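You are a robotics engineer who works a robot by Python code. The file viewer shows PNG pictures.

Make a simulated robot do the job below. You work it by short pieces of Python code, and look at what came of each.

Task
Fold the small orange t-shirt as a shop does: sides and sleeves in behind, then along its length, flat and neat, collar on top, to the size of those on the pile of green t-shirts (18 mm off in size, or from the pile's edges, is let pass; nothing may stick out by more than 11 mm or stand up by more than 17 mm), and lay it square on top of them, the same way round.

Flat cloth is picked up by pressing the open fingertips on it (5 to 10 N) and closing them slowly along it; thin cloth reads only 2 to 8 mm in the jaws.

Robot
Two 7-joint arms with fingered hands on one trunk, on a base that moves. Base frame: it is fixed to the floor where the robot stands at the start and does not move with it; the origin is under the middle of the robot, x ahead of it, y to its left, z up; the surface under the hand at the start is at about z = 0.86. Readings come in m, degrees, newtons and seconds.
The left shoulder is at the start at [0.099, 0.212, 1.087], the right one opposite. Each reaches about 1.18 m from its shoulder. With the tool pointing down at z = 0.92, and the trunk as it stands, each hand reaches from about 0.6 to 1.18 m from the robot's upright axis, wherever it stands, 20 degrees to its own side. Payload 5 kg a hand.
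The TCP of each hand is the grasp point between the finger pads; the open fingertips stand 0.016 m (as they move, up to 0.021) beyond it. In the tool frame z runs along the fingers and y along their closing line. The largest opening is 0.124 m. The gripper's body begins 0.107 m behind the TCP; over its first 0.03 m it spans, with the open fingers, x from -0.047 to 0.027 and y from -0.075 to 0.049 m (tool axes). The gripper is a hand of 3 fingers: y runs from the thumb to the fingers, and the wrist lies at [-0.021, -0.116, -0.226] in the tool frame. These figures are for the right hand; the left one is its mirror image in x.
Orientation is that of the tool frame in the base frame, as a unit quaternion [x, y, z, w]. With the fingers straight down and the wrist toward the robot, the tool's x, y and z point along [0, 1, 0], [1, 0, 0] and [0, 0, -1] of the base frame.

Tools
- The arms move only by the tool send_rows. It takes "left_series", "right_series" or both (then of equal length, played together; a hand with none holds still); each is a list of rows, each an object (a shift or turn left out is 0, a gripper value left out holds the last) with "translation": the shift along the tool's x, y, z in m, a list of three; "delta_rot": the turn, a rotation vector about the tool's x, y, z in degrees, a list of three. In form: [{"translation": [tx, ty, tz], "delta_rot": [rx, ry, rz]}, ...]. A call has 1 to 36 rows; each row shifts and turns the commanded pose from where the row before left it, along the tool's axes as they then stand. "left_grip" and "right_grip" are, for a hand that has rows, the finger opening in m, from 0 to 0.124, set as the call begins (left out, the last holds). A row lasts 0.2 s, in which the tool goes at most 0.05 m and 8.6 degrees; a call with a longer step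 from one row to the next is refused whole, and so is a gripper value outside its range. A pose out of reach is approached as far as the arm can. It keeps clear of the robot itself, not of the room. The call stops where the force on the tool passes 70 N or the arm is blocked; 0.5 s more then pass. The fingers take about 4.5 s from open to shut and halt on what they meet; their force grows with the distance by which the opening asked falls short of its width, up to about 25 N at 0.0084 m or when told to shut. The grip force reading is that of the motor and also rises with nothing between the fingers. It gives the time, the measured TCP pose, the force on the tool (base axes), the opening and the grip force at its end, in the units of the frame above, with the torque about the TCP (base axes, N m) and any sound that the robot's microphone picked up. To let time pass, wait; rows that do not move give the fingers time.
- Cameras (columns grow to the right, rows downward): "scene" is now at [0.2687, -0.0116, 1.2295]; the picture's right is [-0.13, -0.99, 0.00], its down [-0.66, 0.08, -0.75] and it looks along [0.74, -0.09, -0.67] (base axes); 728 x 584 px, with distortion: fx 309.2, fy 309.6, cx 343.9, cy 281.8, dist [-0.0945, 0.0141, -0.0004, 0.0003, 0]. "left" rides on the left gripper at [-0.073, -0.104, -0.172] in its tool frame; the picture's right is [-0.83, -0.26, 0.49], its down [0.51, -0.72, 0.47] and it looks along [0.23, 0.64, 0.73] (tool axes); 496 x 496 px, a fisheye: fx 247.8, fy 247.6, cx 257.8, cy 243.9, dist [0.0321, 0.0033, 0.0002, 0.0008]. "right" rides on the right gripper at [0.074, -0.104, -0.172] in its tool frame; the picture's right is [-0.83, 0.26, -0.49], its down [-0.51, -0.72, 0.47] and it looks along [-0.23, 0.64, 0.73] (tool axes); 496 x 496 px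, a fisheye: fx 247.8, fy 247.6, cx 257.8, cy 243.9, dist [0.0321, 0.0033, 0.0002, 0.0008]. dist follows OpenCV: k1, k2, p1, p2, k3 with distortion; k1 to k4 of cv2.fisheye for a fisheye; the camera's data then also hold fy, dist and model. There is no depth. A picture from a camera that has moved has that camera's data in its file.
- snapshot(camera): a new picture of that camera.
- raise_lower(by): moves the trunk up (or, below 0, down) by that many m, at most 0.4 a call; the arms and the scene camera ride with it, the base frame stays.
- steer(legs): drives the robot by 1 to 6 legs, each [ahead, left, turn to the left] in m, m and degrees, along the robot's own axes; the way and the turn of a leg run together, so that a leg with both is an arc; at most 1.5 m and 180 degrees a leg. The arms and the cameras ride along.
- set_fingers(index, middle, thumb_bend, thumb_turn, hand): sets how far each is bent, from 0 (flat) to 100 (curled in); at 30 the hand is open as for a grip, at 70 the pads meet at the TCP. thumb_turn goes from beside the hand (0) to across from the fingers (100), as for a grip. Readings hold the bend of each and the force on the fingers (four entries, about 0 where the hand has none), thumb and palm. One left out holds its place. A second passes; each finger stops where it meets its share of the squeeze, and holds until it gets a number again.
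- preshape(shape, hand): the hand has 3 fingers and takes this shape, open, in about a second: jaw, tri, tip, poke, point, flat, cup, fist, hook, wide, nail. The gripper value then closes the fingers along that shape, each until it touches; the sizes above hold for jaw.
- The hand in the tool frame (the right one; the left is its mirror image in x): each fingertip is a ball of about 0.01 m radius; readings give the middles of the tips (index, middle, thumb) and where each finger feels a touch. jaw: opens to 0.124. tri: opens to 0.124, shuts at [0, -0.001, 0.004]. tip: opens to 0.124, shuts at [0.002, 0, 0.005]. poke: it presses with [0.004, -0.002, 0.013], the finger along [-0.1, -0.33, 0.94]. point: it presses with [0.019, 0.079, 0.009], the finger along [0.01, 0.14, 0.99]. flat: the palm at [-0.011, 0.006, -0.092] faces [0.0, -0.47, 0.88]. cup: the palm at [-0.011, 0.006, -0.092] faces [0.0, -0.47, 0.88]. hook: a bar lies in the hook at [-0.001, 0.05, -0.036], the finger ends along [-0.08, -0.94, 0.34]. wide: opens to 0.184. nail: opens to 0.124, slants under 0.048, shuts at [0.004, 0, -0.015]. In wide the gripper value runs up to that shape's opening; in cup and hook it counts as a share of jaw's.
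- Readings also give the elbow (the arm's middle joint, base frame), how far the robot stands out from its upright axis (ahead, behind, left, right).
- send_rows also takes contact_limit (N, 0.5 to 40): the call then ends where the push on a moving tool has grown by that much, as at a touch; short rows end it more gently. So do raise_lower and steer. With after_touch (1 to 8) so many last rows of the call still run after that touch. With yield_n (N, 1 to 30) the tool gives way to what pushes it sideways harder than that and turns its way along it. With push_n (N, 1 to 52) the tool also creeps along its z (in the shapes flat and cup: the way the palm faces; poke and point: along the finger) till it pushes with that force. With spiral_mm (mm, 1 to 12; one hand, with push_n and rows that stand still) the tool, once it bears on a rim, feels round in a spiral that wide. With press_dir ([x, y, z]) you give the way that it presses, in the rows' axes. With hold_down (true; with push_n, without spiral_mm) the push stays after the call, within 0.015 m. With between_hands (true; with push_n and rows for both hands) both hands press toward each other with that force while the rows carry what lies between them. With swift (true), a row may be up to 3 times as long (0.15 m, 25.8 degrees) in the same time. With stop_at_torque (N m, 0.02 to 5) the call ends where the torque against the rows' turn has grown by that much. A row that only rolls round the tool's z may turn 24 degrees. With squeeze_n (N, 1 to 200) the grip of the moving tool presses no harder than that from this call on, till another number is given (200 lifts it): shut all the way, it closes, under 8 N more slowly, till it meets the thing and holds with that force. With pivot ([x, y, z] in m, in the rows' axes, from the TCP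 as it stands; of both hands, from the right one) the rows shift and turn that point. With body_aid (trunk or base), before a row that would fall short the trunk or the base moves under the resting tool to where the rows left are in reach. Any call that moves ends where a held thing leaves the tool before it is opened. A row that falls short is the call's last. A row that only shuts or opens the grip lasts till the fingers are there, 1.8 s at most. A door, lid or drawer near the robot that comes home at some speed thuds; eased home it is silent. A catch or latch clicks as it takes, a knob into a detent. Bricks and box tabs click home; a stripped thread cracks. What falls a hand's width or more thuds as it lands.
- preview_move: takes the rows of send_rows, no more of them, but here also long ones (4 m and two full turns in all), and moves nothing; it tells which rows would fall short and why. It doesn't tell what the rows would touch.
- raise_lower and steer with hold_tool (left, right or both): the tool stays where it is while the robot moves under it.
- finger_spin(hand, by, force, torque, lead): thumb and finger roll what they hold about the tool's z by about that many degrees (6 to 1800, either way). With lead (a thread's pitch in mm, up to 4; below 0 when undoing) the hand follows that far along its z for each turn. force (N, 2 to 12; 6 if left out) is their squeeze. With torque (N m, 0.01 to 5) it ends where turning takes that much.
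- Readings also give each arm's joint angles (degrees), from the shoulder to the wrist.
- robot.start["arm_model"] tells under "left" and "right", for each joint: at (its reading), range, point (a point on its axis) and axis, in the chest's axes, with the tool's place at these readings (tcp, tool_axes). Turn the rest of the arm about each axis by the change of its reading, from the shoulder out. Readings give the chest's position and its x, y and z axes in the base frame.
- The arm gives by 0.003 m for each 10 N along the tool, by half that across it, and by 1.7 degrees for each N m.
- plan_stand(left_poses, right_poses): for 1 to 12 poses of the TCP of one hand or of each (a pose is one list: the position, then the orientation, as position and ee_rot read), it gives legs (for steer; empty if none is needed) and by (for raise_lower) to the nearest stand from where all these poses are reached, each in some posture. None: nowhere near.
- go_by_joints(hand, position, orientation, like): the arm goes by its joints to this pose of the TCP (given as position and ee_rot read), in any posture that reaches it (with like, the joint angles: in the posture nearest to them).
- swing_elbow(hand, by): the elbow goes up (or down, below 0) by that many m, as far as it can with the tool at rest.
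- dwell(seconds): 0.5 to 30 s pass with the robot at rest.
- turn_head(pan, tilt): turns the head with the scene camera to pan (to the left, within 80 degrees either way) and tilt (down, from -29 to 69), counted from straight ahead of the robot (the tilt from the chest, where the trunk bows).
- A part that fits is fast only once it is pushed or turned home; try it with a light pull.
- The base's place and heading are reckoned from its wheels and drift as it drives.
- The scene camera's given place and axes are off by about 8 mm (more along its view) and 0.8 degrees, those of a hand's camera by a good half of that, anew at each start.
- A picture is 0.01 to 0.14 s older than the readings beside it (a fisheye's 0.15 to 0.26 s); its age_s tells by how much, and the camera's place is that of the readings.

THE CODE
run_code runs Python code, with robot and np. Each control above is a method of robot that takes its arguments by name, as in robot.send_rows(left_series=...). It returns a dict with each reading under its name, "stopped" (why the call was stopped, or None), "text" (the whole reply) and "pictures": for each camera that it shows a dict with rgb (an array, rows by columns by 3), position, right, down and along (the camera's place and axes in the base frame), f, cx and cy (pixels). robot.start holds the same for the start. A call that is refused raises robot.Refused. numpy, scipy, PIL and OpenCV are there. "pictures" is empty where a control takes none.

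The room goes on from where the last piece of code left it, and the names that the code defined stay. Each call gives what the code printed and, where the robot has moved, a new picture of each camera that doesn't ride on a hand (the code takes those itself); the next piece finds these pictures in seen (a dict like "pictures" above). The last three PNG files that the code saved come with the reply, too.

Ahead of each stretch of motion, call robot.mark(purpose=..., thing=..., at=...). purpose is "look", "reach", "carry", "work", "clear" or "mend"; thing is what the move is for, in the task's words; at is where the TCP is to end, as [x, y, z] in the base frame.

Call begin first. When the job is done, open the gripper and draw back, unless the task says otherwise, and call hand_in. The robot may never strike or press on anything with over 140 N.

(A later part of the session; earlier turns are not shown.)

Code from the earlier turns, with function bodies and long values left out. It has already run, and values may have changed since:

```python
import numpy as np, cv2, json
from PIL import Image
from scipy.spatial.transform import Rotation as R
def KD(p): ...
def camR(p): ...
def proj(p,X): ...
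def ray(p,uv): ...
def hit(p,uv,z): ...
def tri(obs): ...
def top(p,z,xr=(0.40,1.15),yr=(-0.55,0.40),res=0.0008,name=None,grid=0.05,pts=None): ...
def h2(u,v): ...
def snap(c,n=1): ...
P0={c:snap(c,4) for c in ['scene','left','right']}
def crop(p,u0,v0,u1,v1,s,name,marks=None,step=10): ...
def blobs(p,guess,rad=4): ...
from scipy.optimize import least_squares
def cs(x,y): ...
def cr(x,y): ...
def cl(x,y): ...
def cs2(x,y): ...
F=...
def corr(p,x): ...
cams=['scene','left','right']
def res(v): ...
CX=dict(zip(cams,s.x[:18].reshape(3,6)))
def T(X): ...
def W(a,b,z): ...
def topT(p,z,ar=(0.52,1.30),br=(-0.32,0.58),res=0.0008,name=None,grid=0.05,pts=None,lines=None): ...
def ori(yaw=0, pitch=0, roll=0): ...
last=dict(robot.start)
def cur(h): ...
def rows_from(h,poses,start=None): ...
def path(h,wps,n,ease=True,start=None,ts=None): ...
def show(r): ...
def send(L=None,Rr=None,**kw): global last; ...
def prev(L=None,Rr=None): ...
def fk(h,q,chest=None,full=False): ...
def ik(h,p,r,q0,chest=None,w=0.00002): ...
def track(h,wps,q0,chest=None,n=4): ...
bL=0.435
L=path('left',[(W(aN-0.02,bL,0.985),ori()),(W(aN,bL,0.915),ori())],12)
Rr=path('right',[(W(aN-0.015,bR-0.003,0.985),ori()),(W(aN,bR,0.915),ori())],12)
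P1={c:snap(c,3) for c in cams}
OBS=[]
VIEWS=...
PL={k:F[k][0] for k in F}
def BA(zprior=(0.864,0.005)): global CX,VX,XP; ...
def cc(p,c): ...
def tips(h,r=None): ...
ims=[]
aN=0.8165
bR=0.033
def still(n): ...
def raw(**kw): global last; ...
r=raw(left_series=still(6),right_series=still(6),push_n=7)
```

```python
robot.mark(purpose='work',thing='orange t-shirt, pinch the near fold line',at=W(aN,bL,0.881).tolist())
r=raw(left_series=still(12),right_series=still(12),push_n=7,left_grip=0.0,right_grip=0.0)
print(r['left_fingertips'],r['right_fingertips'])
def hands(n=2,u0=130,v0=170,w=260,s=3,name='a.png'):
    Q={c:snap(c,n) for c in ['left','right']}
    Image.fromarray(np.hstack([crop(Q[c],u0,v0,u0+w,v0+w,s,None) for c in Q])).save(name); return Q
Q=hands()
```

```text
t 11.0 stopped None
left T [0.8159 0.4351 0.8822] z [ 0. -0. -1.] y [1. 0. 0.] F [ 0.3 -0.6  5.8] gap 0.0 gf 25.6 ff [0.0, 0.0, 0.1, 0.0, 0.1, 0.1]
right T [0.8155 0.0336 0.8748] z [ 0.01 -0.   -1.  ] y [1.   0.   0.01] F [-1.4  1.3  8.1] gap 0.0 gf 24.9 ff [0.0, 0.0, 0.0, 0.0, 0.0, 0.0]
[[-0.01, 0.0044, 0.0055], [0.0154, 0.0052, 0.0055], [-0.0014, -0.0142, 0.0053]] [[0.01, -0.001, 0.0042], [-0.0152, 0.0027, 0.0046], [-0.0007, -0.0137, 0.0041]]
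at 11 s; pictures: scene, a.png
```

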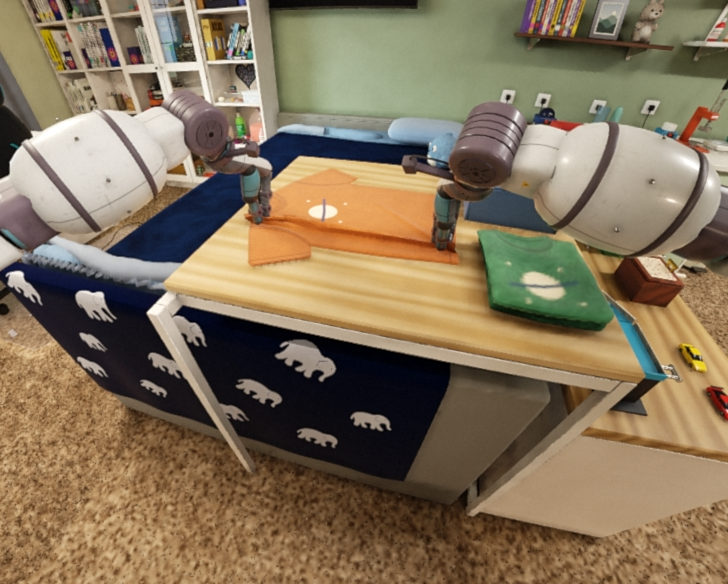

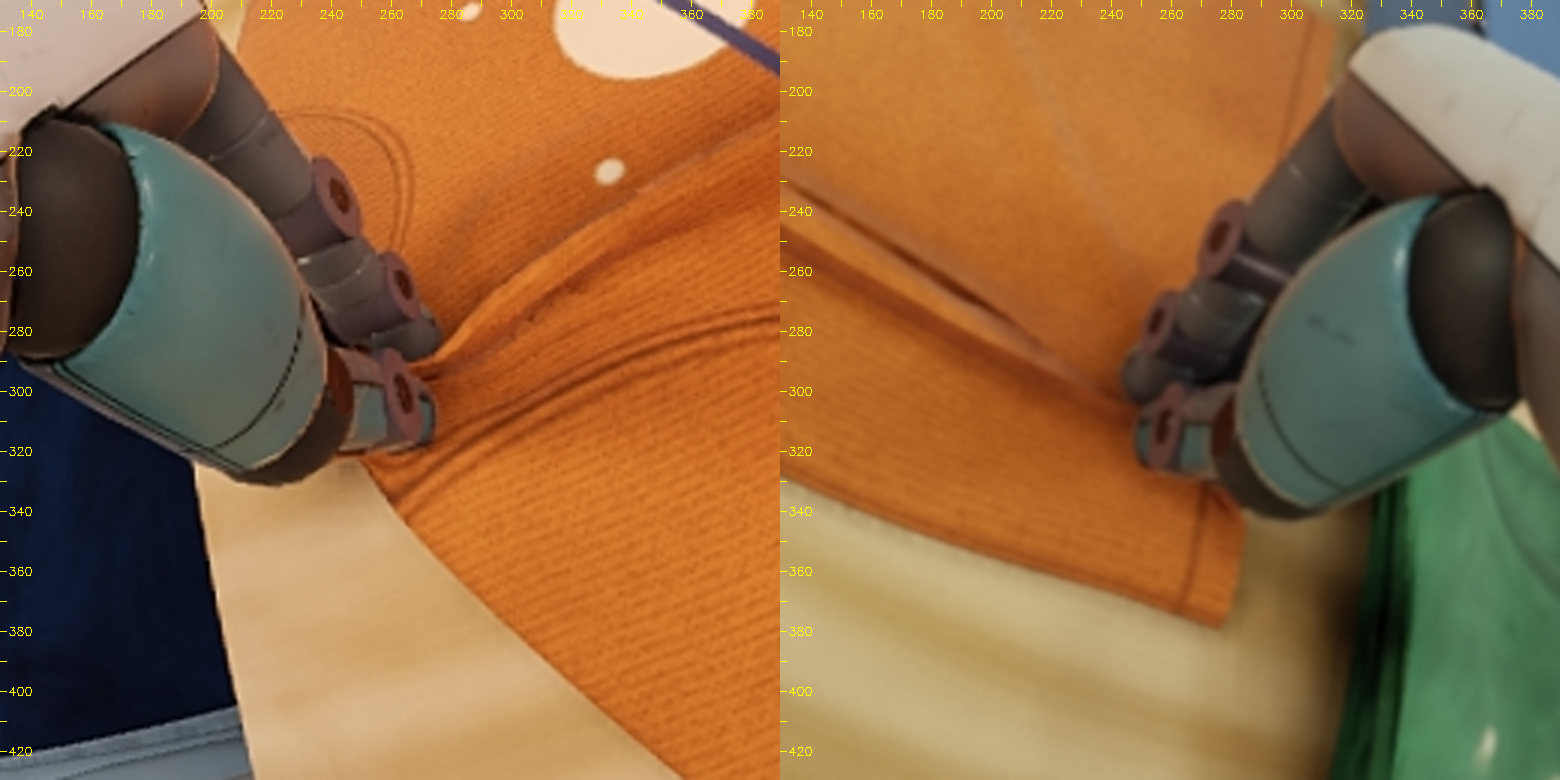

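```python
topT(cc(snap('scene',3),'scene'),0.867,name='b.png')
zL0,zR0=0.883,0.877   # told TCP height at first touch
robot.mark(purpose='work',thing='orange t-shirt, fold the near side and sleeve under',at=W(0.98,bL,zL0+0.185).tolist())
r=send(path('left',[(W(aN+0.012,bL,zL0+0.025),ori()),(W(aN+0.06,bL+0.001,zL0+0.08),ori())],8),path('right',[(W(aN+0.012,bR,zR0+0.025),ori()),(W(aN+0.06,bR-0.001,zR0+0.08),ori())],8))
Q=hands(u0=0,v0=0,w=496,s=2)
```

```text
t 13.1 stopped None
left T [0.8773 0.4361 0.9591] z [ 0. -0. -1.] y [1. 0. 0.] F [-0.  -1.  -0.1] gap 0.0 gf 24.9 ff [0.0, 0.0, 0.0, 0.0, 0.0, 0.0]
right T [0.8777 0.0319 0.9529] z [ 0. -0. -1.] y [1. 0. 0.] F [ 0.   1.3 -0.3] gap 0.0 gf 24.6 ff [0.0, 0.0, 0.0, 0.0, 0.1, 0.1]
at 13 s; pictures: scene, b.png, a.png
```

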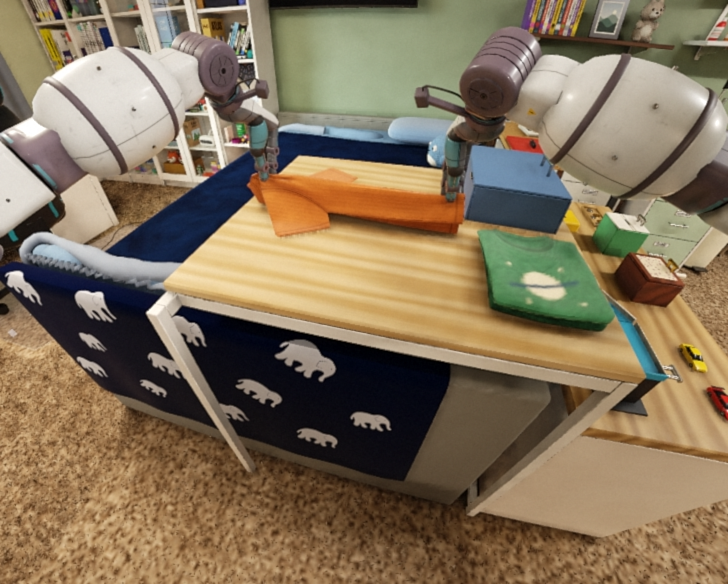

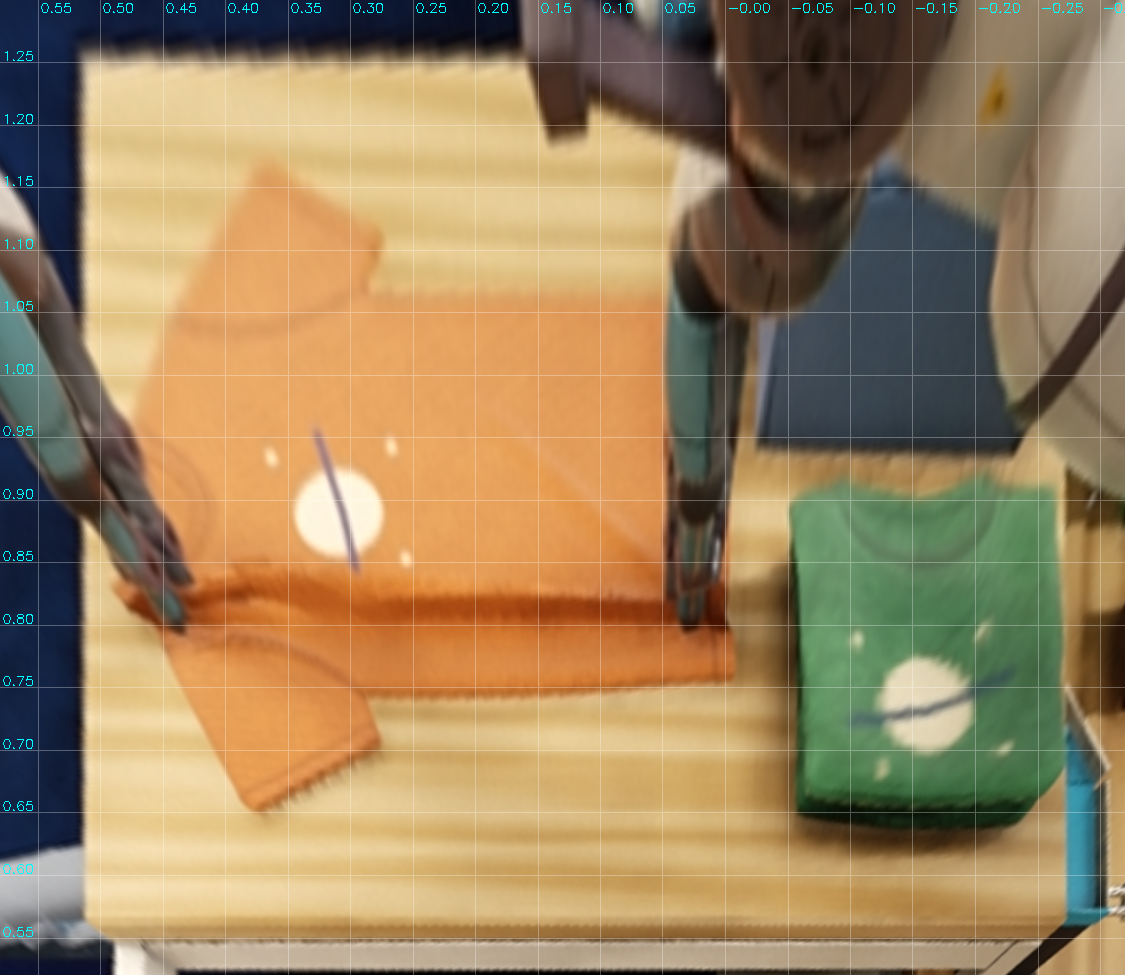

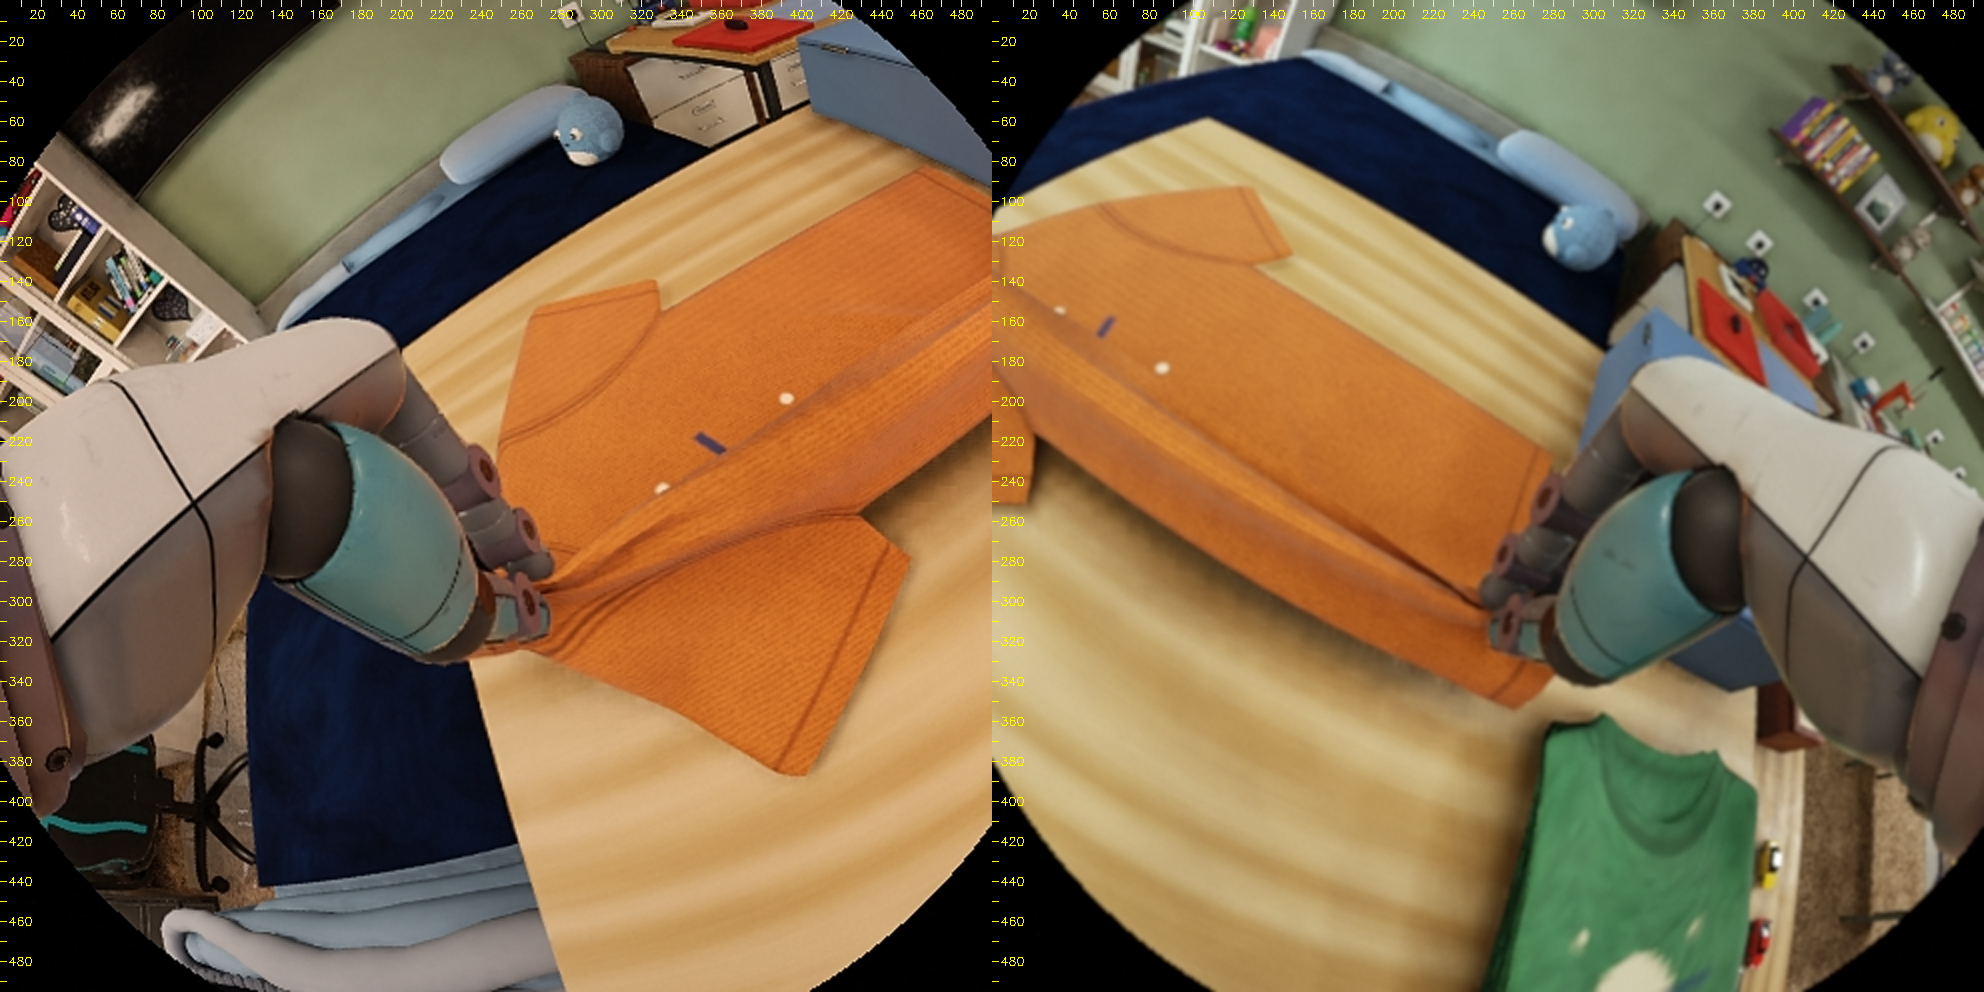

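```python
r=send(path('left',[(W(aN+0.155,bL+0.001,zL0+0.19),ori())],10),path('right',[(W(aN+0.155,bR-0.001,zR0+0.19),ori())],10))
Q=hands(u0=0,v0=0,w=496,s=2)
S=snap('scene',3); crop(S,200,80,500,280,4,'b.png')
```

```text
t 15.9 stopped None
left T [0.9714 0.4349 1.0728] z [-0.    0.01 -1.  ] y [ 1.  0. -0.] F [ 0.2 -1.5 -0.3] gap 0.0 gf 25.1 ff [0.1, 0.1, 0.0, 0.1, 0.0, 0.0]
right T [0.9723 0.0326 1.0666] z [-0. -0. -1.] y [ 1.  0. -0.] F [-0.1  0.6 -0.6] gap 0.0 gf 25.1 ff [0.0, 0.1, 0.0, 0.0, 0.1, 0.1]
at 17 s; pictures: scene, a.png, b.png
```

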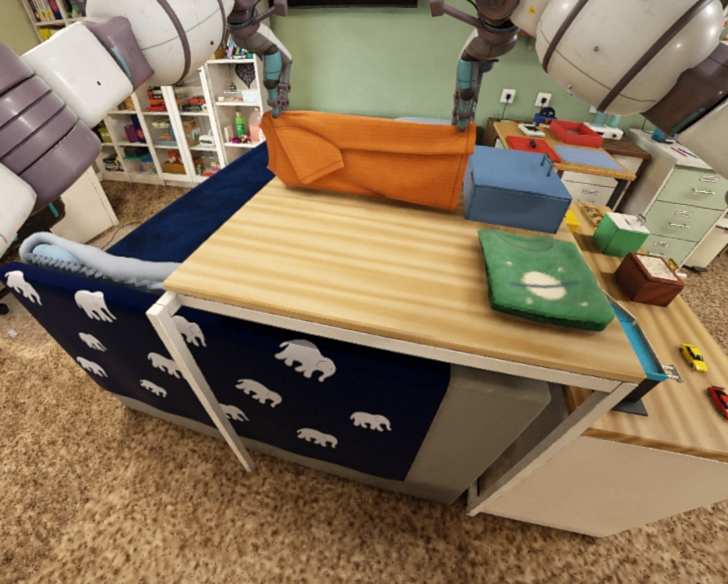

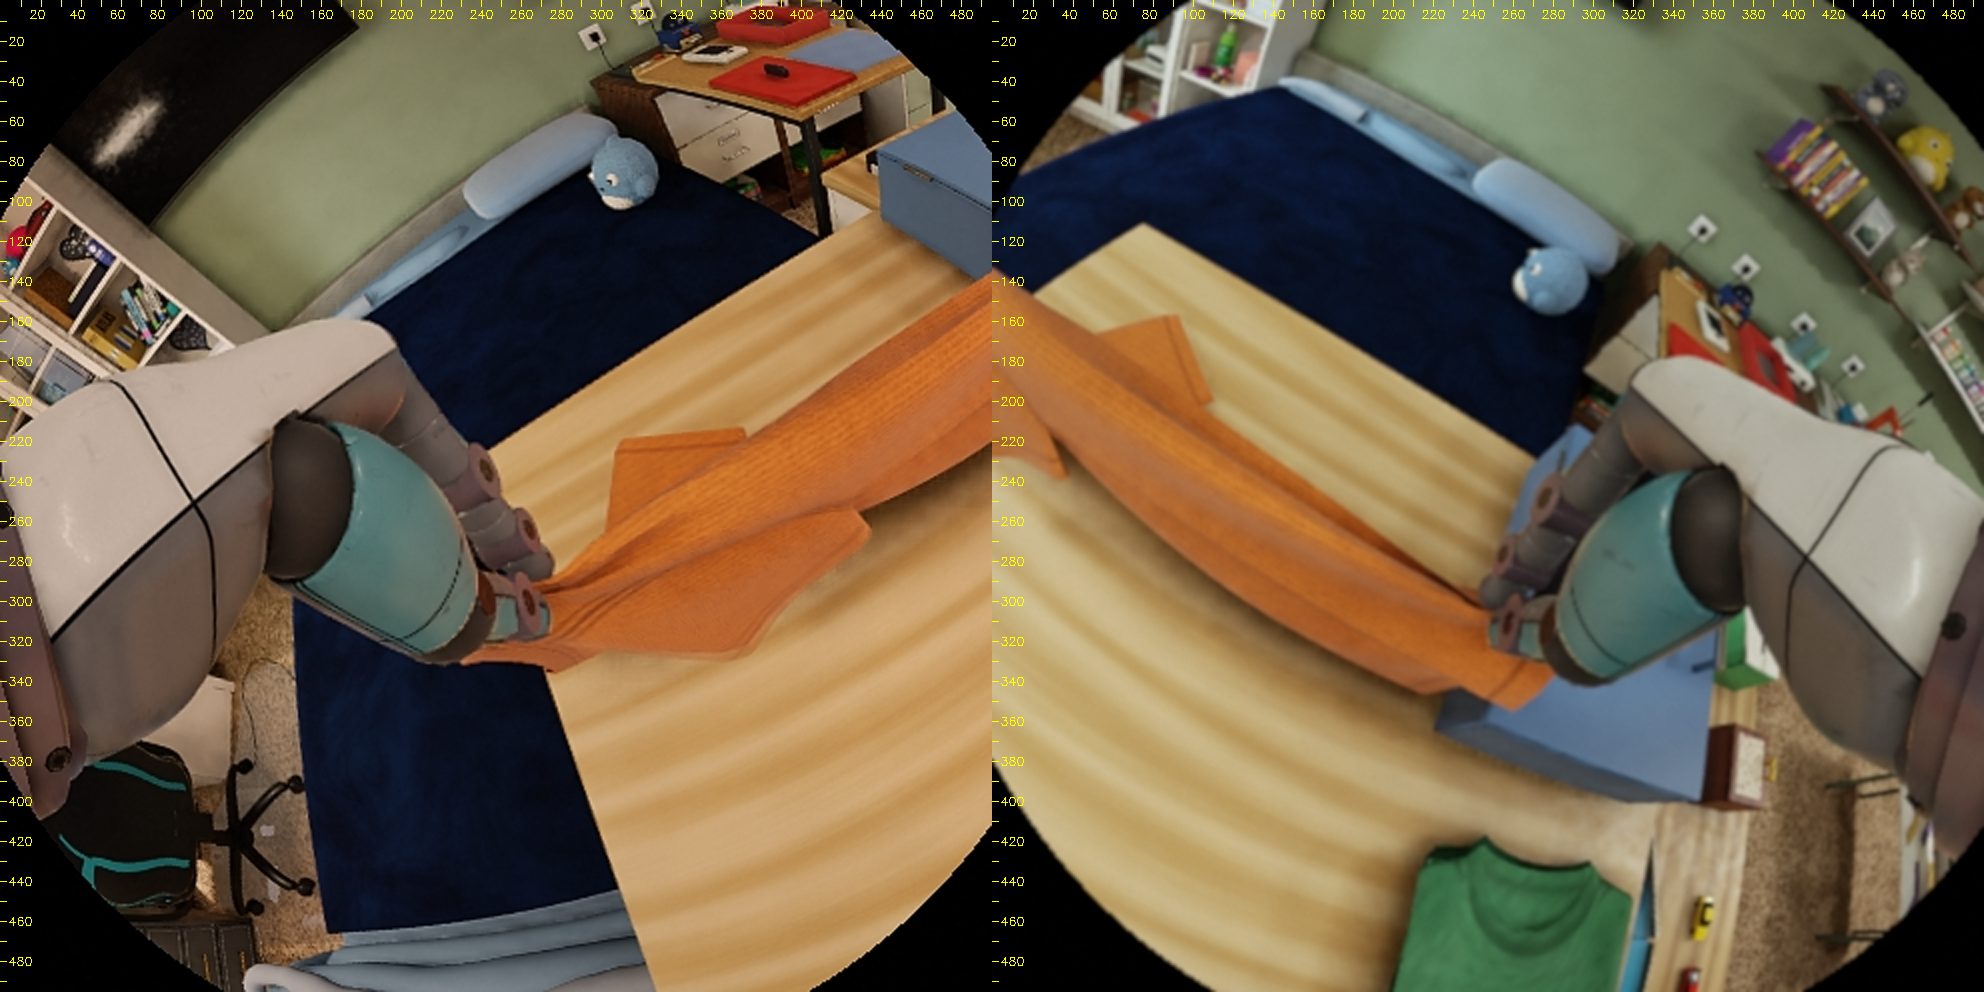

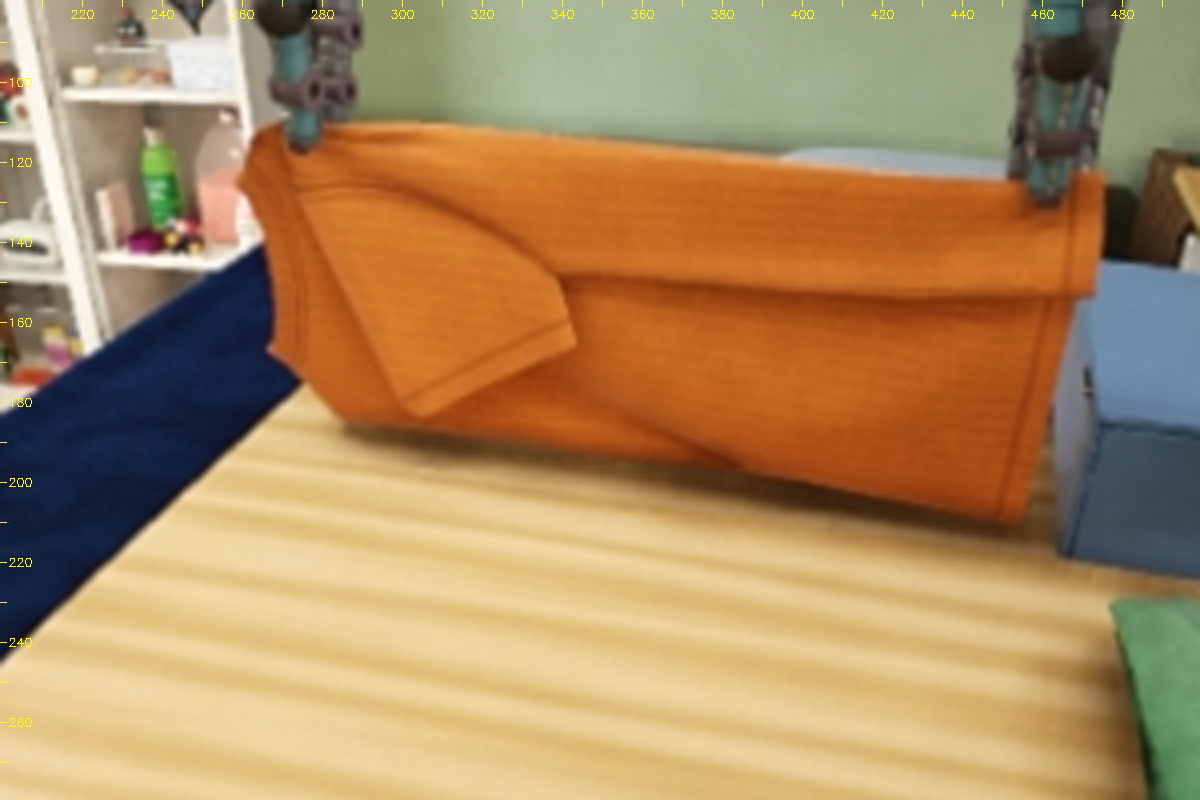

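```python
P2=dict(Q); P2['scene']=S
C={c:cc(P2[c],c) for c in cams}
for k,o in {'tip':[('scene',(305.75,183.75)),('left',(374.5,327))],'low':[('scene',(343.75,165)),('left',(435.5,261)),('right',(36,238.5))],'hemflap':[('scene',(472.75,153.5)),('right',(261.5,354))],'hemtop':[('scene',(475,122.5)),('right',(281,335))]}.items():
    X,e=tri([(C[c],uv) for c,uv in o]); print(k,T(X).round(4),e)
print(T(tips('left')).round(4),T(tips('right')).round(4))
print('far sleeve',T(hit(C['left'],[h2(620,440),h2(745,428)],0.867)).round(3),T(hit(C['right'],[h2(1178-992,315),h2(1213-992,403)],0.867)).round(3))
print('liftoff',T(hit(C['scene'],[(286,184.5),(385,196),(455,210)],0.872)).round(3))
i1=topT(C['right'],0.90,(0.55,0.92),(-0.30,0.0),0.0005,grid=0.02); i2=topT(cc(P1['right'],'right'),0.90,(0.55,0.92),(-0.30,0.0),0.0005,grid=0.02)
Image.fromarray(np.hstack([i1,i2])).save('b.png')
```

```text
tip [0.9327 0.3647 0.9117] [array([-0.1,  0. ]), array([ 0.1, -0.1])]
low [0.9468 0.2715 0.9637] [array([-0.2, -0.5]), array([0.3, 2. ]), array([ 1.6, -0.2])]
hemflap [ 0.9409 -0.0076  1.0195] [array([ 0.4, -0.1]), array([-0.7, -0.2])]
hemtop [0.9449 0.0049 1.077 ] [array([-1.5,  0.7]), array([3.5, 0.8])]
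[[0.9758 0.4249 1.0672]
 [0.9766 0.4503 1.0675]
 [0.9572 0.4335 1.0675]] [[0.9712 0.0426 1.0624]
 [0.975  0.0174 1.062 ]
 [0.9585 0.0319 1.0626]]
far sleeve [[1.171 0.371 0.867]
 [1.108 0.271 0.867]] [[1.169 0.371 0.867]
 [1.105 0.272 0.867]]
liftoff [[ 1.001  0.451  0.872]
 [ 0.999  0.174  0.872]
 [ 0.971 -0.003  0.872]]
at 17 s; pictures: b.png
```

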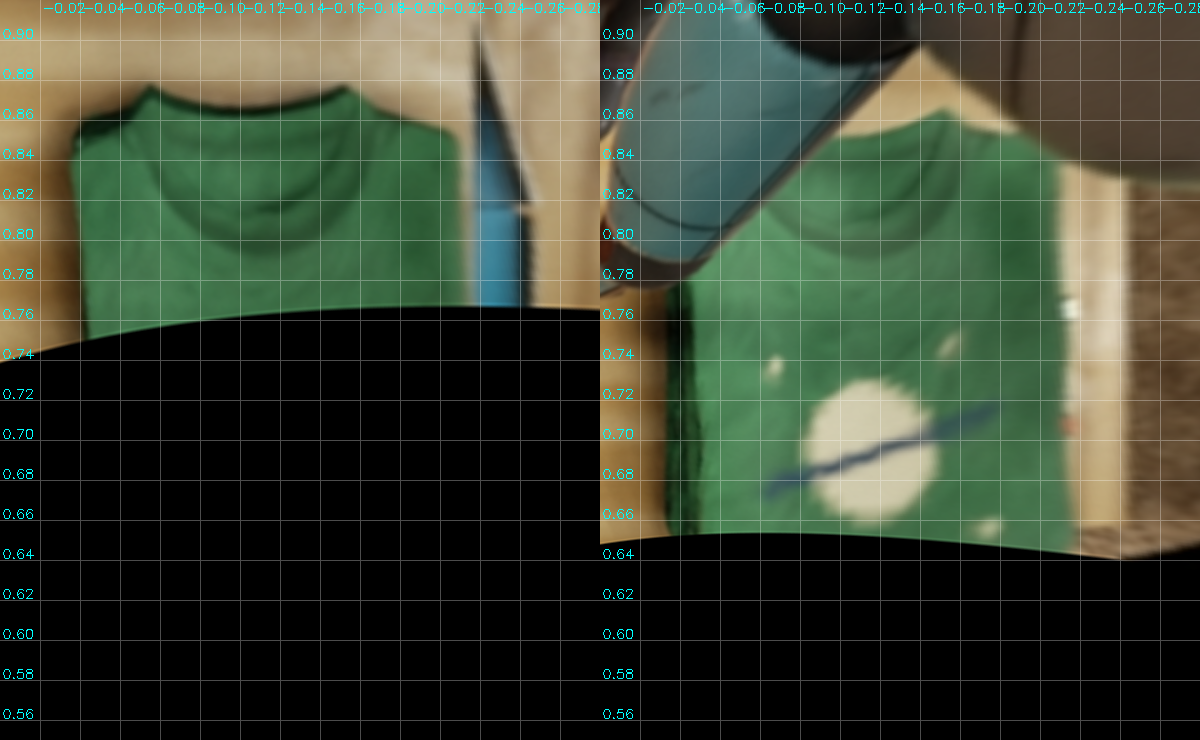

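```python
robot.mark(purpose='work',thing='orange t-shirt, fold the near side and sleeve under',at=W(0.742,bL,zL0+0.012).tolist())
way=[(0.955,0.155,15),(0.895,0.128,28),(0.845,0.085,32)]
L=path('left',[(W(a,bL+0.001,zL0+dz),ori(0,p)) for a,dz,p in way],14); Rr=path('right',[(W(a,bR-0.001,zR0+dz),ori(0,p)) for a,dz,p in way],14)
way2=[(0.81,0.048,32),(0.742,0.012,30)]
pv=prev(L+[(W(a,bL+0.001,zL0+dz),ori(0,p)) for a,dz,p in way2],Rr+[(W(a,bR-0.001,zR0+dz),ori(0,p)) for a,dz,p in way2])
if 'short' not in pv['text']:
    r=send(L,Rr); print(r['left_joint angles'],r['right_joint angles'],r['left_elbow'],r['right_elbow'])
    Q=hands(u0=0,v0=0,w=496,s=2)
    S=snap('scene',3); crop(S,200,110,500,310,4,'b.png')
```

```text
every row is in reach
left fingertips at the last pose, as now bent (base frame): [[0.854, 0.112, 0.893], [0.864, 0.134, 0.893], [0.842, 0.126, 0.883]]
right fingertips at the last pose, as now bent (base frame): [[0.704, -0.241, 0.884], [0.698, -0.266, 0.886], [0.689, -0.247, 0.878]]
t 20.5 stopped None
left T [0.8443 0.4359 0.9681] z [ 0.53 -0.   -0.85] y [ 0.85 -0.    0.53] F [ 0.1 -1.1 -0.3] gap 0.0 gf 24.9 ff [0.0, 0.1, 0.0, 0.0, 0.1, 0.0]
right T [0.8442 0.0318 0.9613] z [ 0.53  0.01 -0.85] y [ 0.85 -0.    0.53] F [ 0.  1. -1.] gap 0.0 gf 24.7 ff [0.0, 0.0, 0.0, 0.1, 0.0, 0.1]
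[110.3, 42.1, -66.7, 98.5, 39.2, -46.2, 43.0] [115.6, 60.4, -77.1, 125.7, -160.6, 88.8, -96.5] [0.4661, 0.5078, 0.9992] [0.363, -0.61, 1.047]
at 21 s; pictures: scene, a.png, b.png
```

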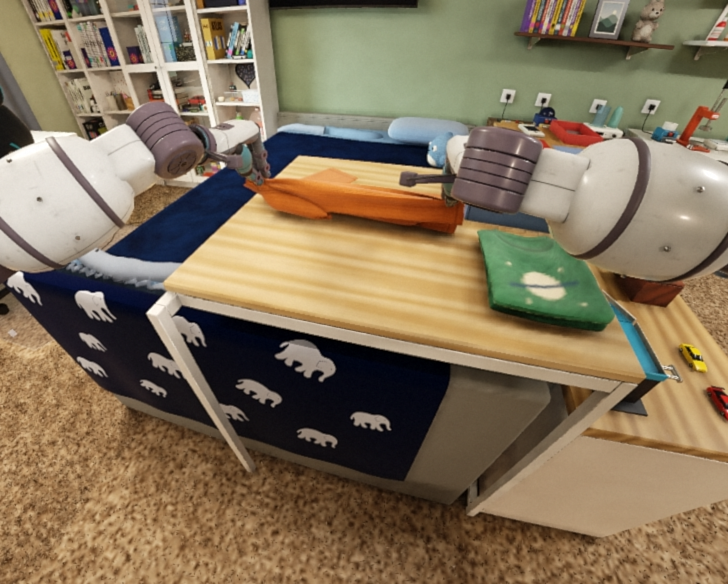

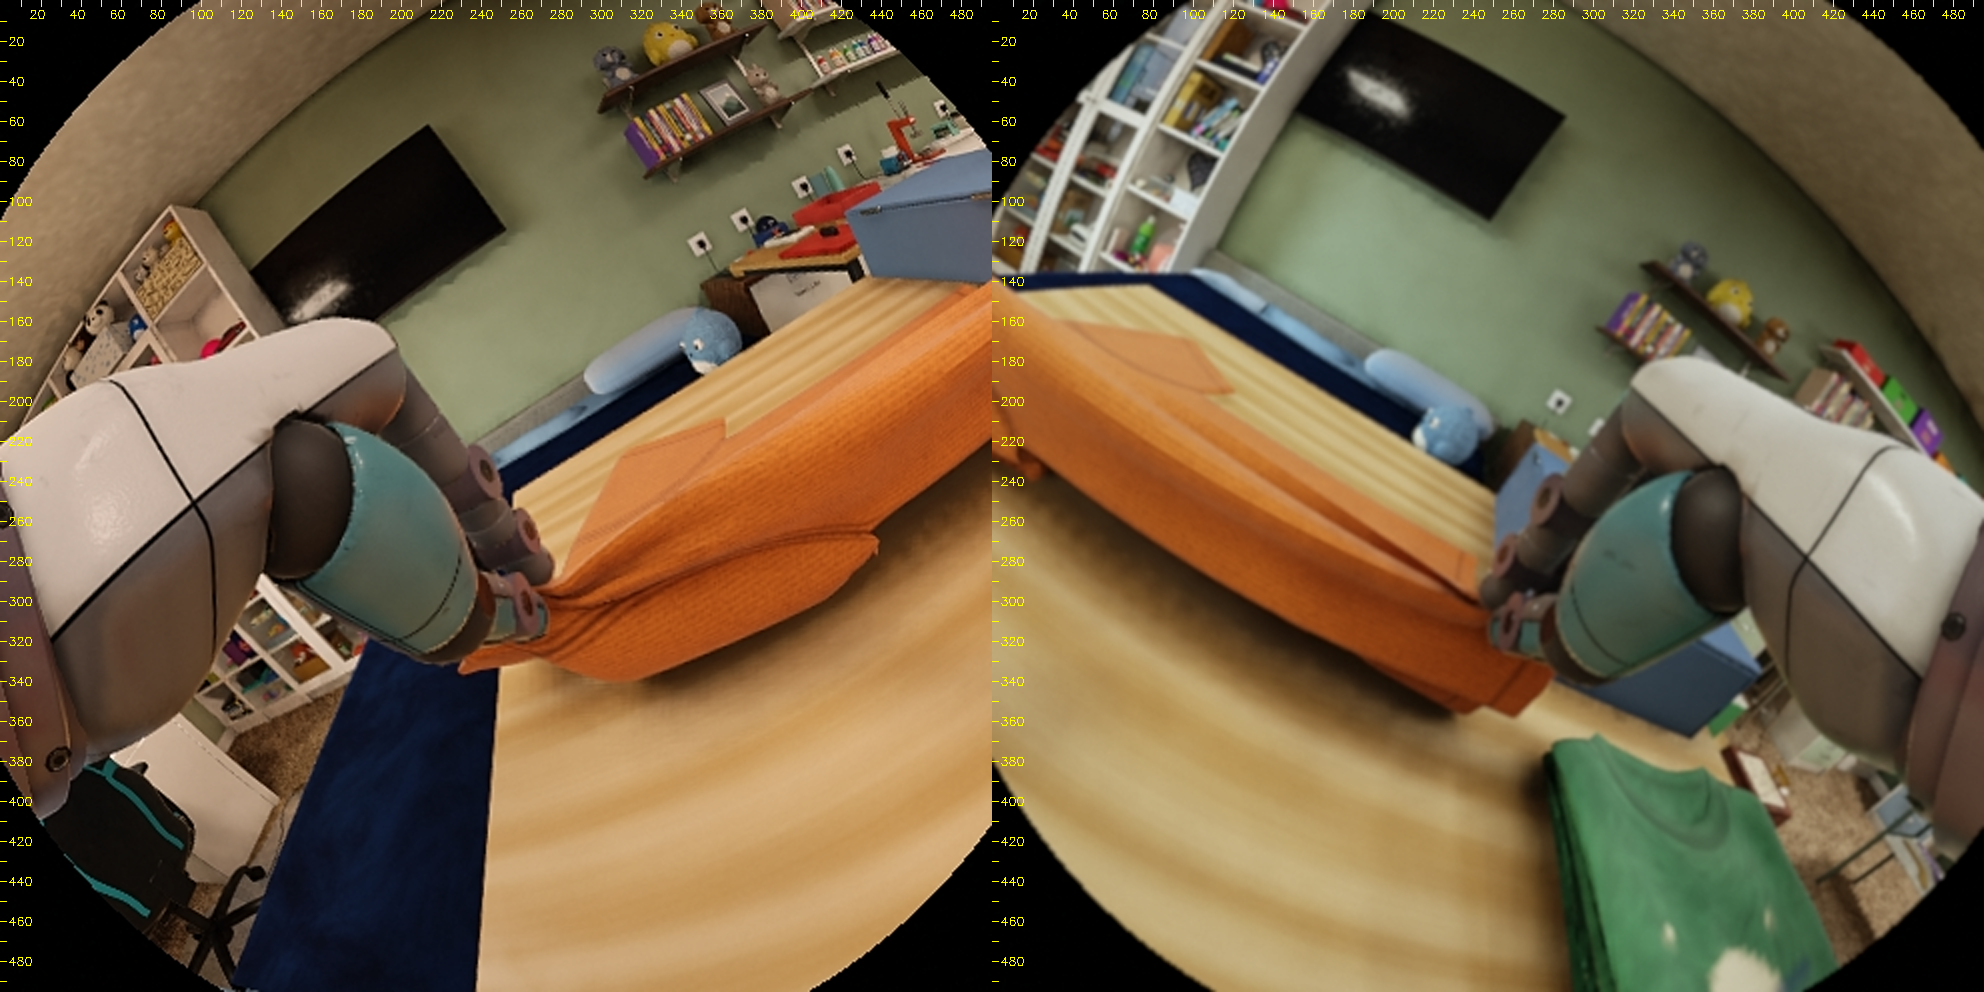

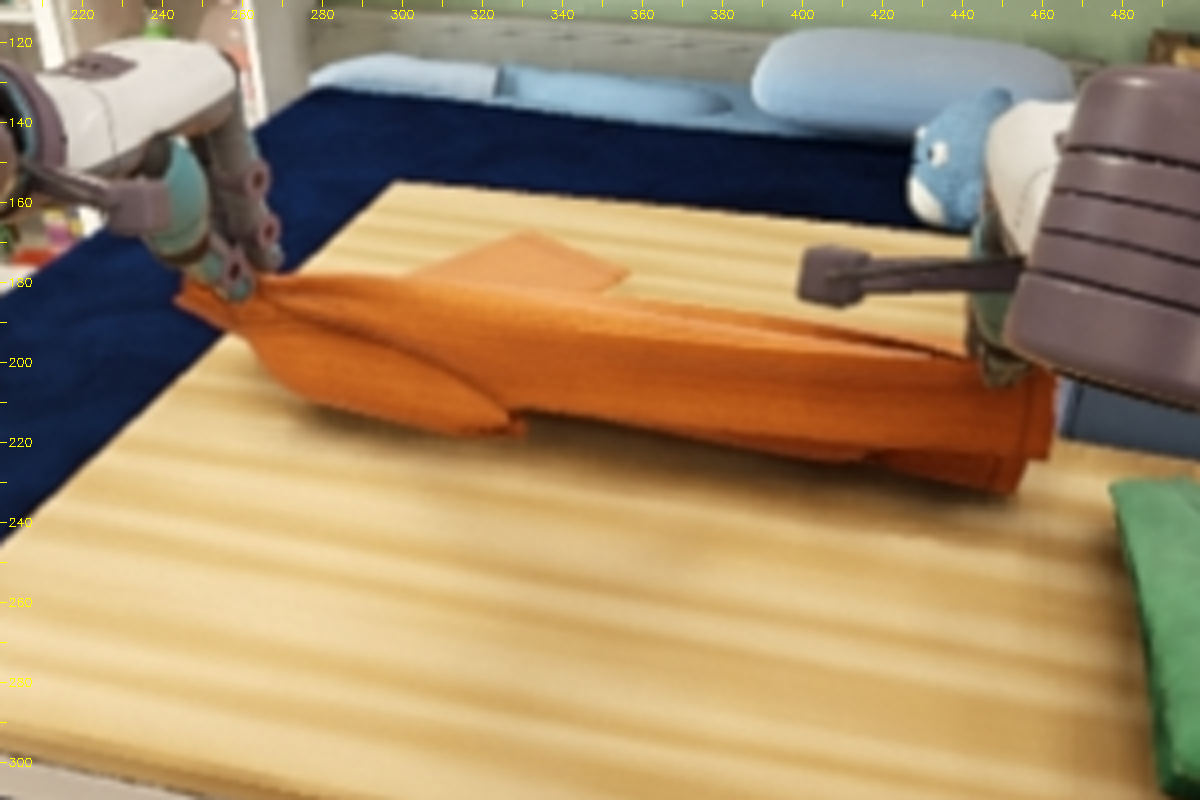

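```python
way2=[(0.815,0.052,32),(0.775,0.027,31),(0.740,0.011,29)]
L=path('left',[(W(a,bL+0.001,zL0+dz),ori(0,p)) for a,dz,p in way2],13); Rr=path('right',[(W(a,bR-0.001,zR0+dz),ori(0,p)) for a,dz,p in way2],13)
r=send(L,Rr); print(r['left_joint angles'],r['right_joint angles'],r['left_elbow'],r['right_elbow'])
Q=hands(u0=0,v0=0,w=496,s=2)
S=snap('scene',3); crop(S,180,130,500,330,4,'b.png')
```

```text
t 24.4 stopped None
left T [0.7401 0.436  0.8935] z [ 0.5  -0.   -0.87] y [0.87 0.   0.5 ] F [ 0.3 -1.1  0.3] gap 0.0 gf 24.8 ff [0.1, 0.0, 0.1, 0.1, 0.1, 0.0]
right T [0.7406 0.0326 0.8872] z [ 0.48 -0.   -0.87] y [0.87 0.   0.48] F [ 0.6  1.  -0.5] gap 0.0 gf 24.9 ff [0.0, 0.0, 0.0, 0.1, 0.0, 0.0]
[101.8, 52.6, -66.5, 113.4, 32.5, -46.9, 50.6] [120.5, 60.7, -93.0, 137.6, -163.1, 97.1, -83.2] [0.394, 0.5722, 0.969] [0.3632, -0.6121, 1.0592]
at 25 s; pictures: scene, a.png, b.png
```

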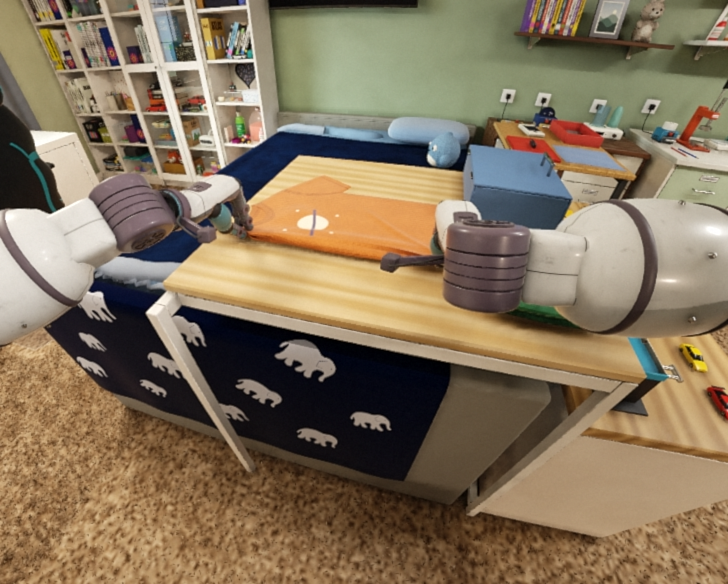

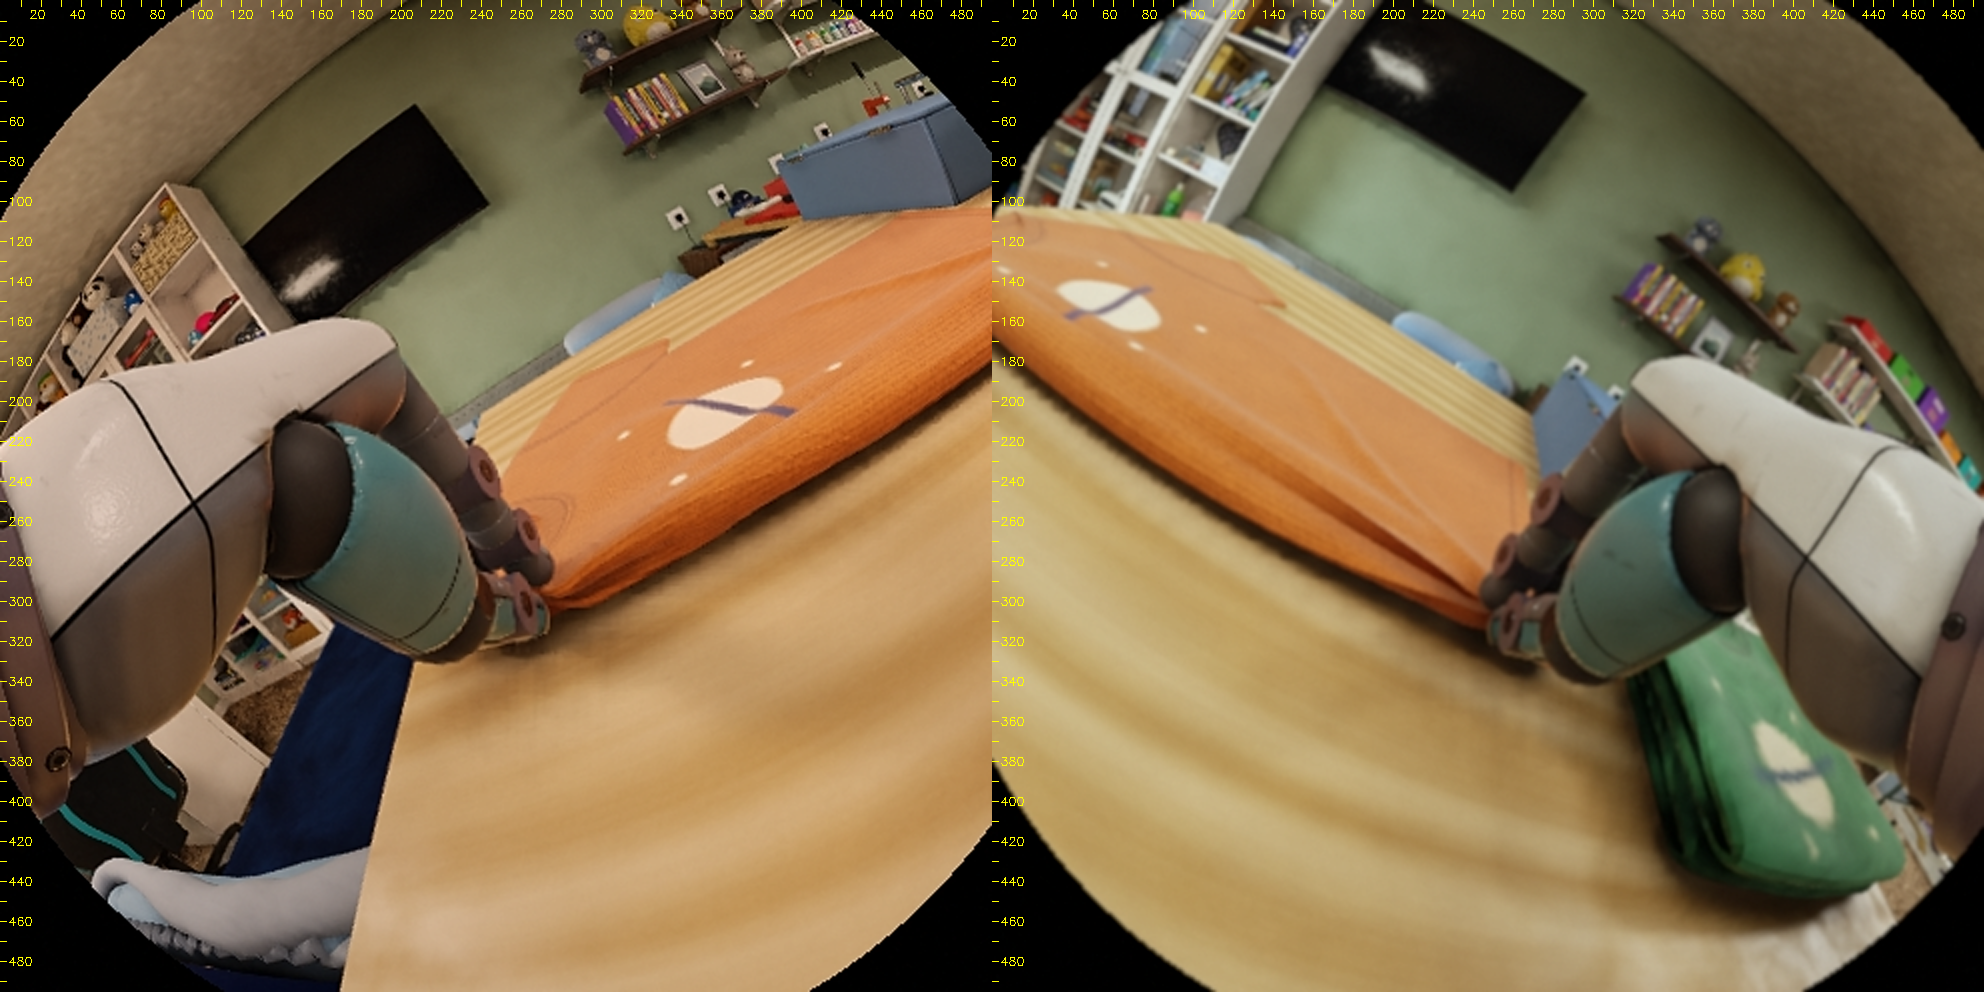

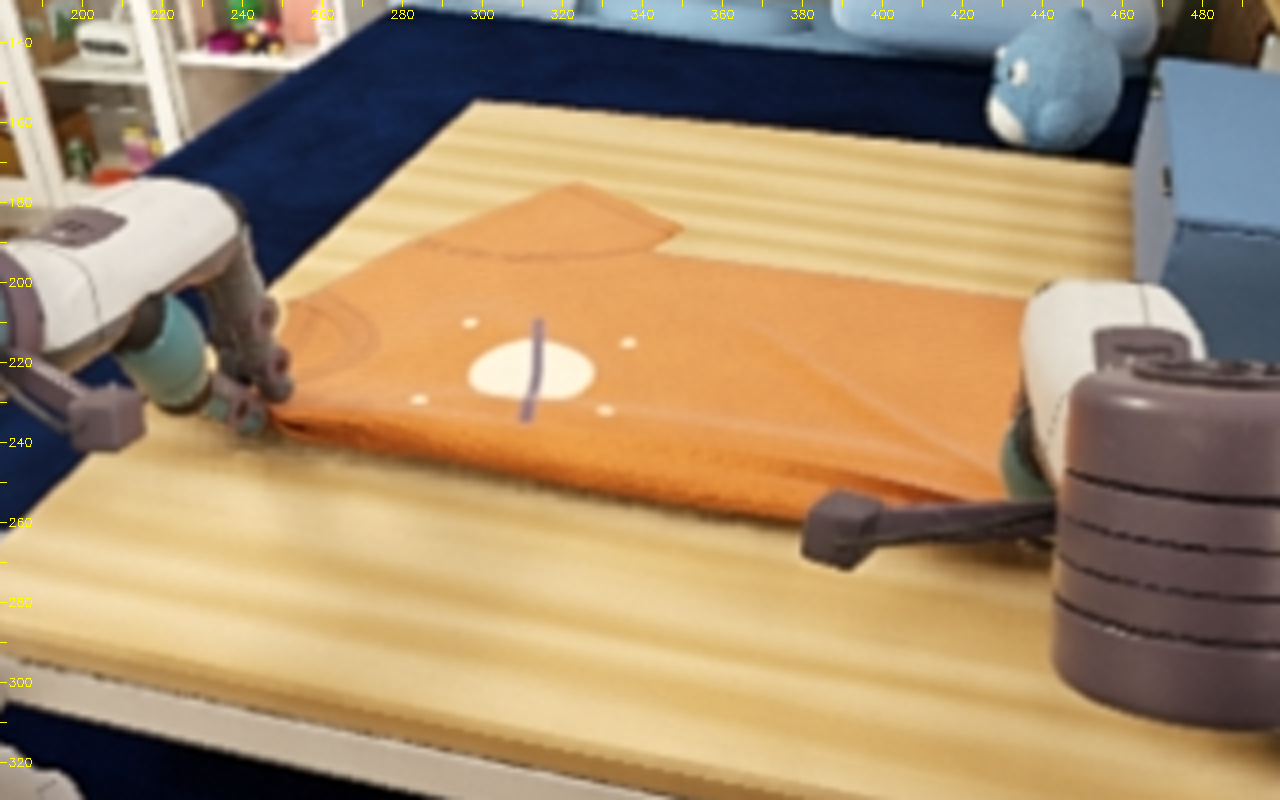

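```python
robot.mark(purpose='clear',thing='orange t-shirt, near fold',at=W(0.80,bL,zL0+0.075).tolist())
def rel(h,b,z0):
    c=cur(h)
    p1=[c]*2+path(h,[(W(0.736,b,z0+0.014),ori(0,20)),(W(0.728,b,z0+0.03),ori(0,12)),(W(0.745,b,z0+0.065),ori(0,5)),(W(0.80,b,z0+0.075),ori(0,0))],14,ts=[0.3,0.55,0.78,1.0],ease=False)
    return p1
r=send(rel('left',bL,zL0),rel('right',bR,zR0),left_grip=0.05,right_grip=0.05)
Q=hands(n=3,u0=0,v0=0,w=496,s=2)
S=snap('scene',3); P3=dict(Q); P3['scene']=S
ims=[topT(cc(P3[c],c),0.868,(0.65,1.15),(-0.05,0.55),0.001) for c in cams]
Image.fromarray(np.hstack(ims)).save('b.png')
```

```text
t 29.1 stopped None
left T [0.8011 0.4353 0.9568] z [-0.01 -0.   -1.  ] y [ 1.   -0.01 -0.01] F [ 0.  -0.1 -0.2] gap 0.0506 gf 0.1 ff [0.0, 0.0, 0.0, 0.0, 0.1, 0.0]
right T [0.8001 0.0321 0.953 ] z [ 0.01 -0.   -1.  ] y [ 1.   -0.    0.01] F [ 0.   0.4 -0.4] gap 0.0506 gf 0.1 ff [0.1, 0.0, 0.0, 0.0, 0.1, 0.0]
at 29 s; pictures: scene, a.png, b.png
```

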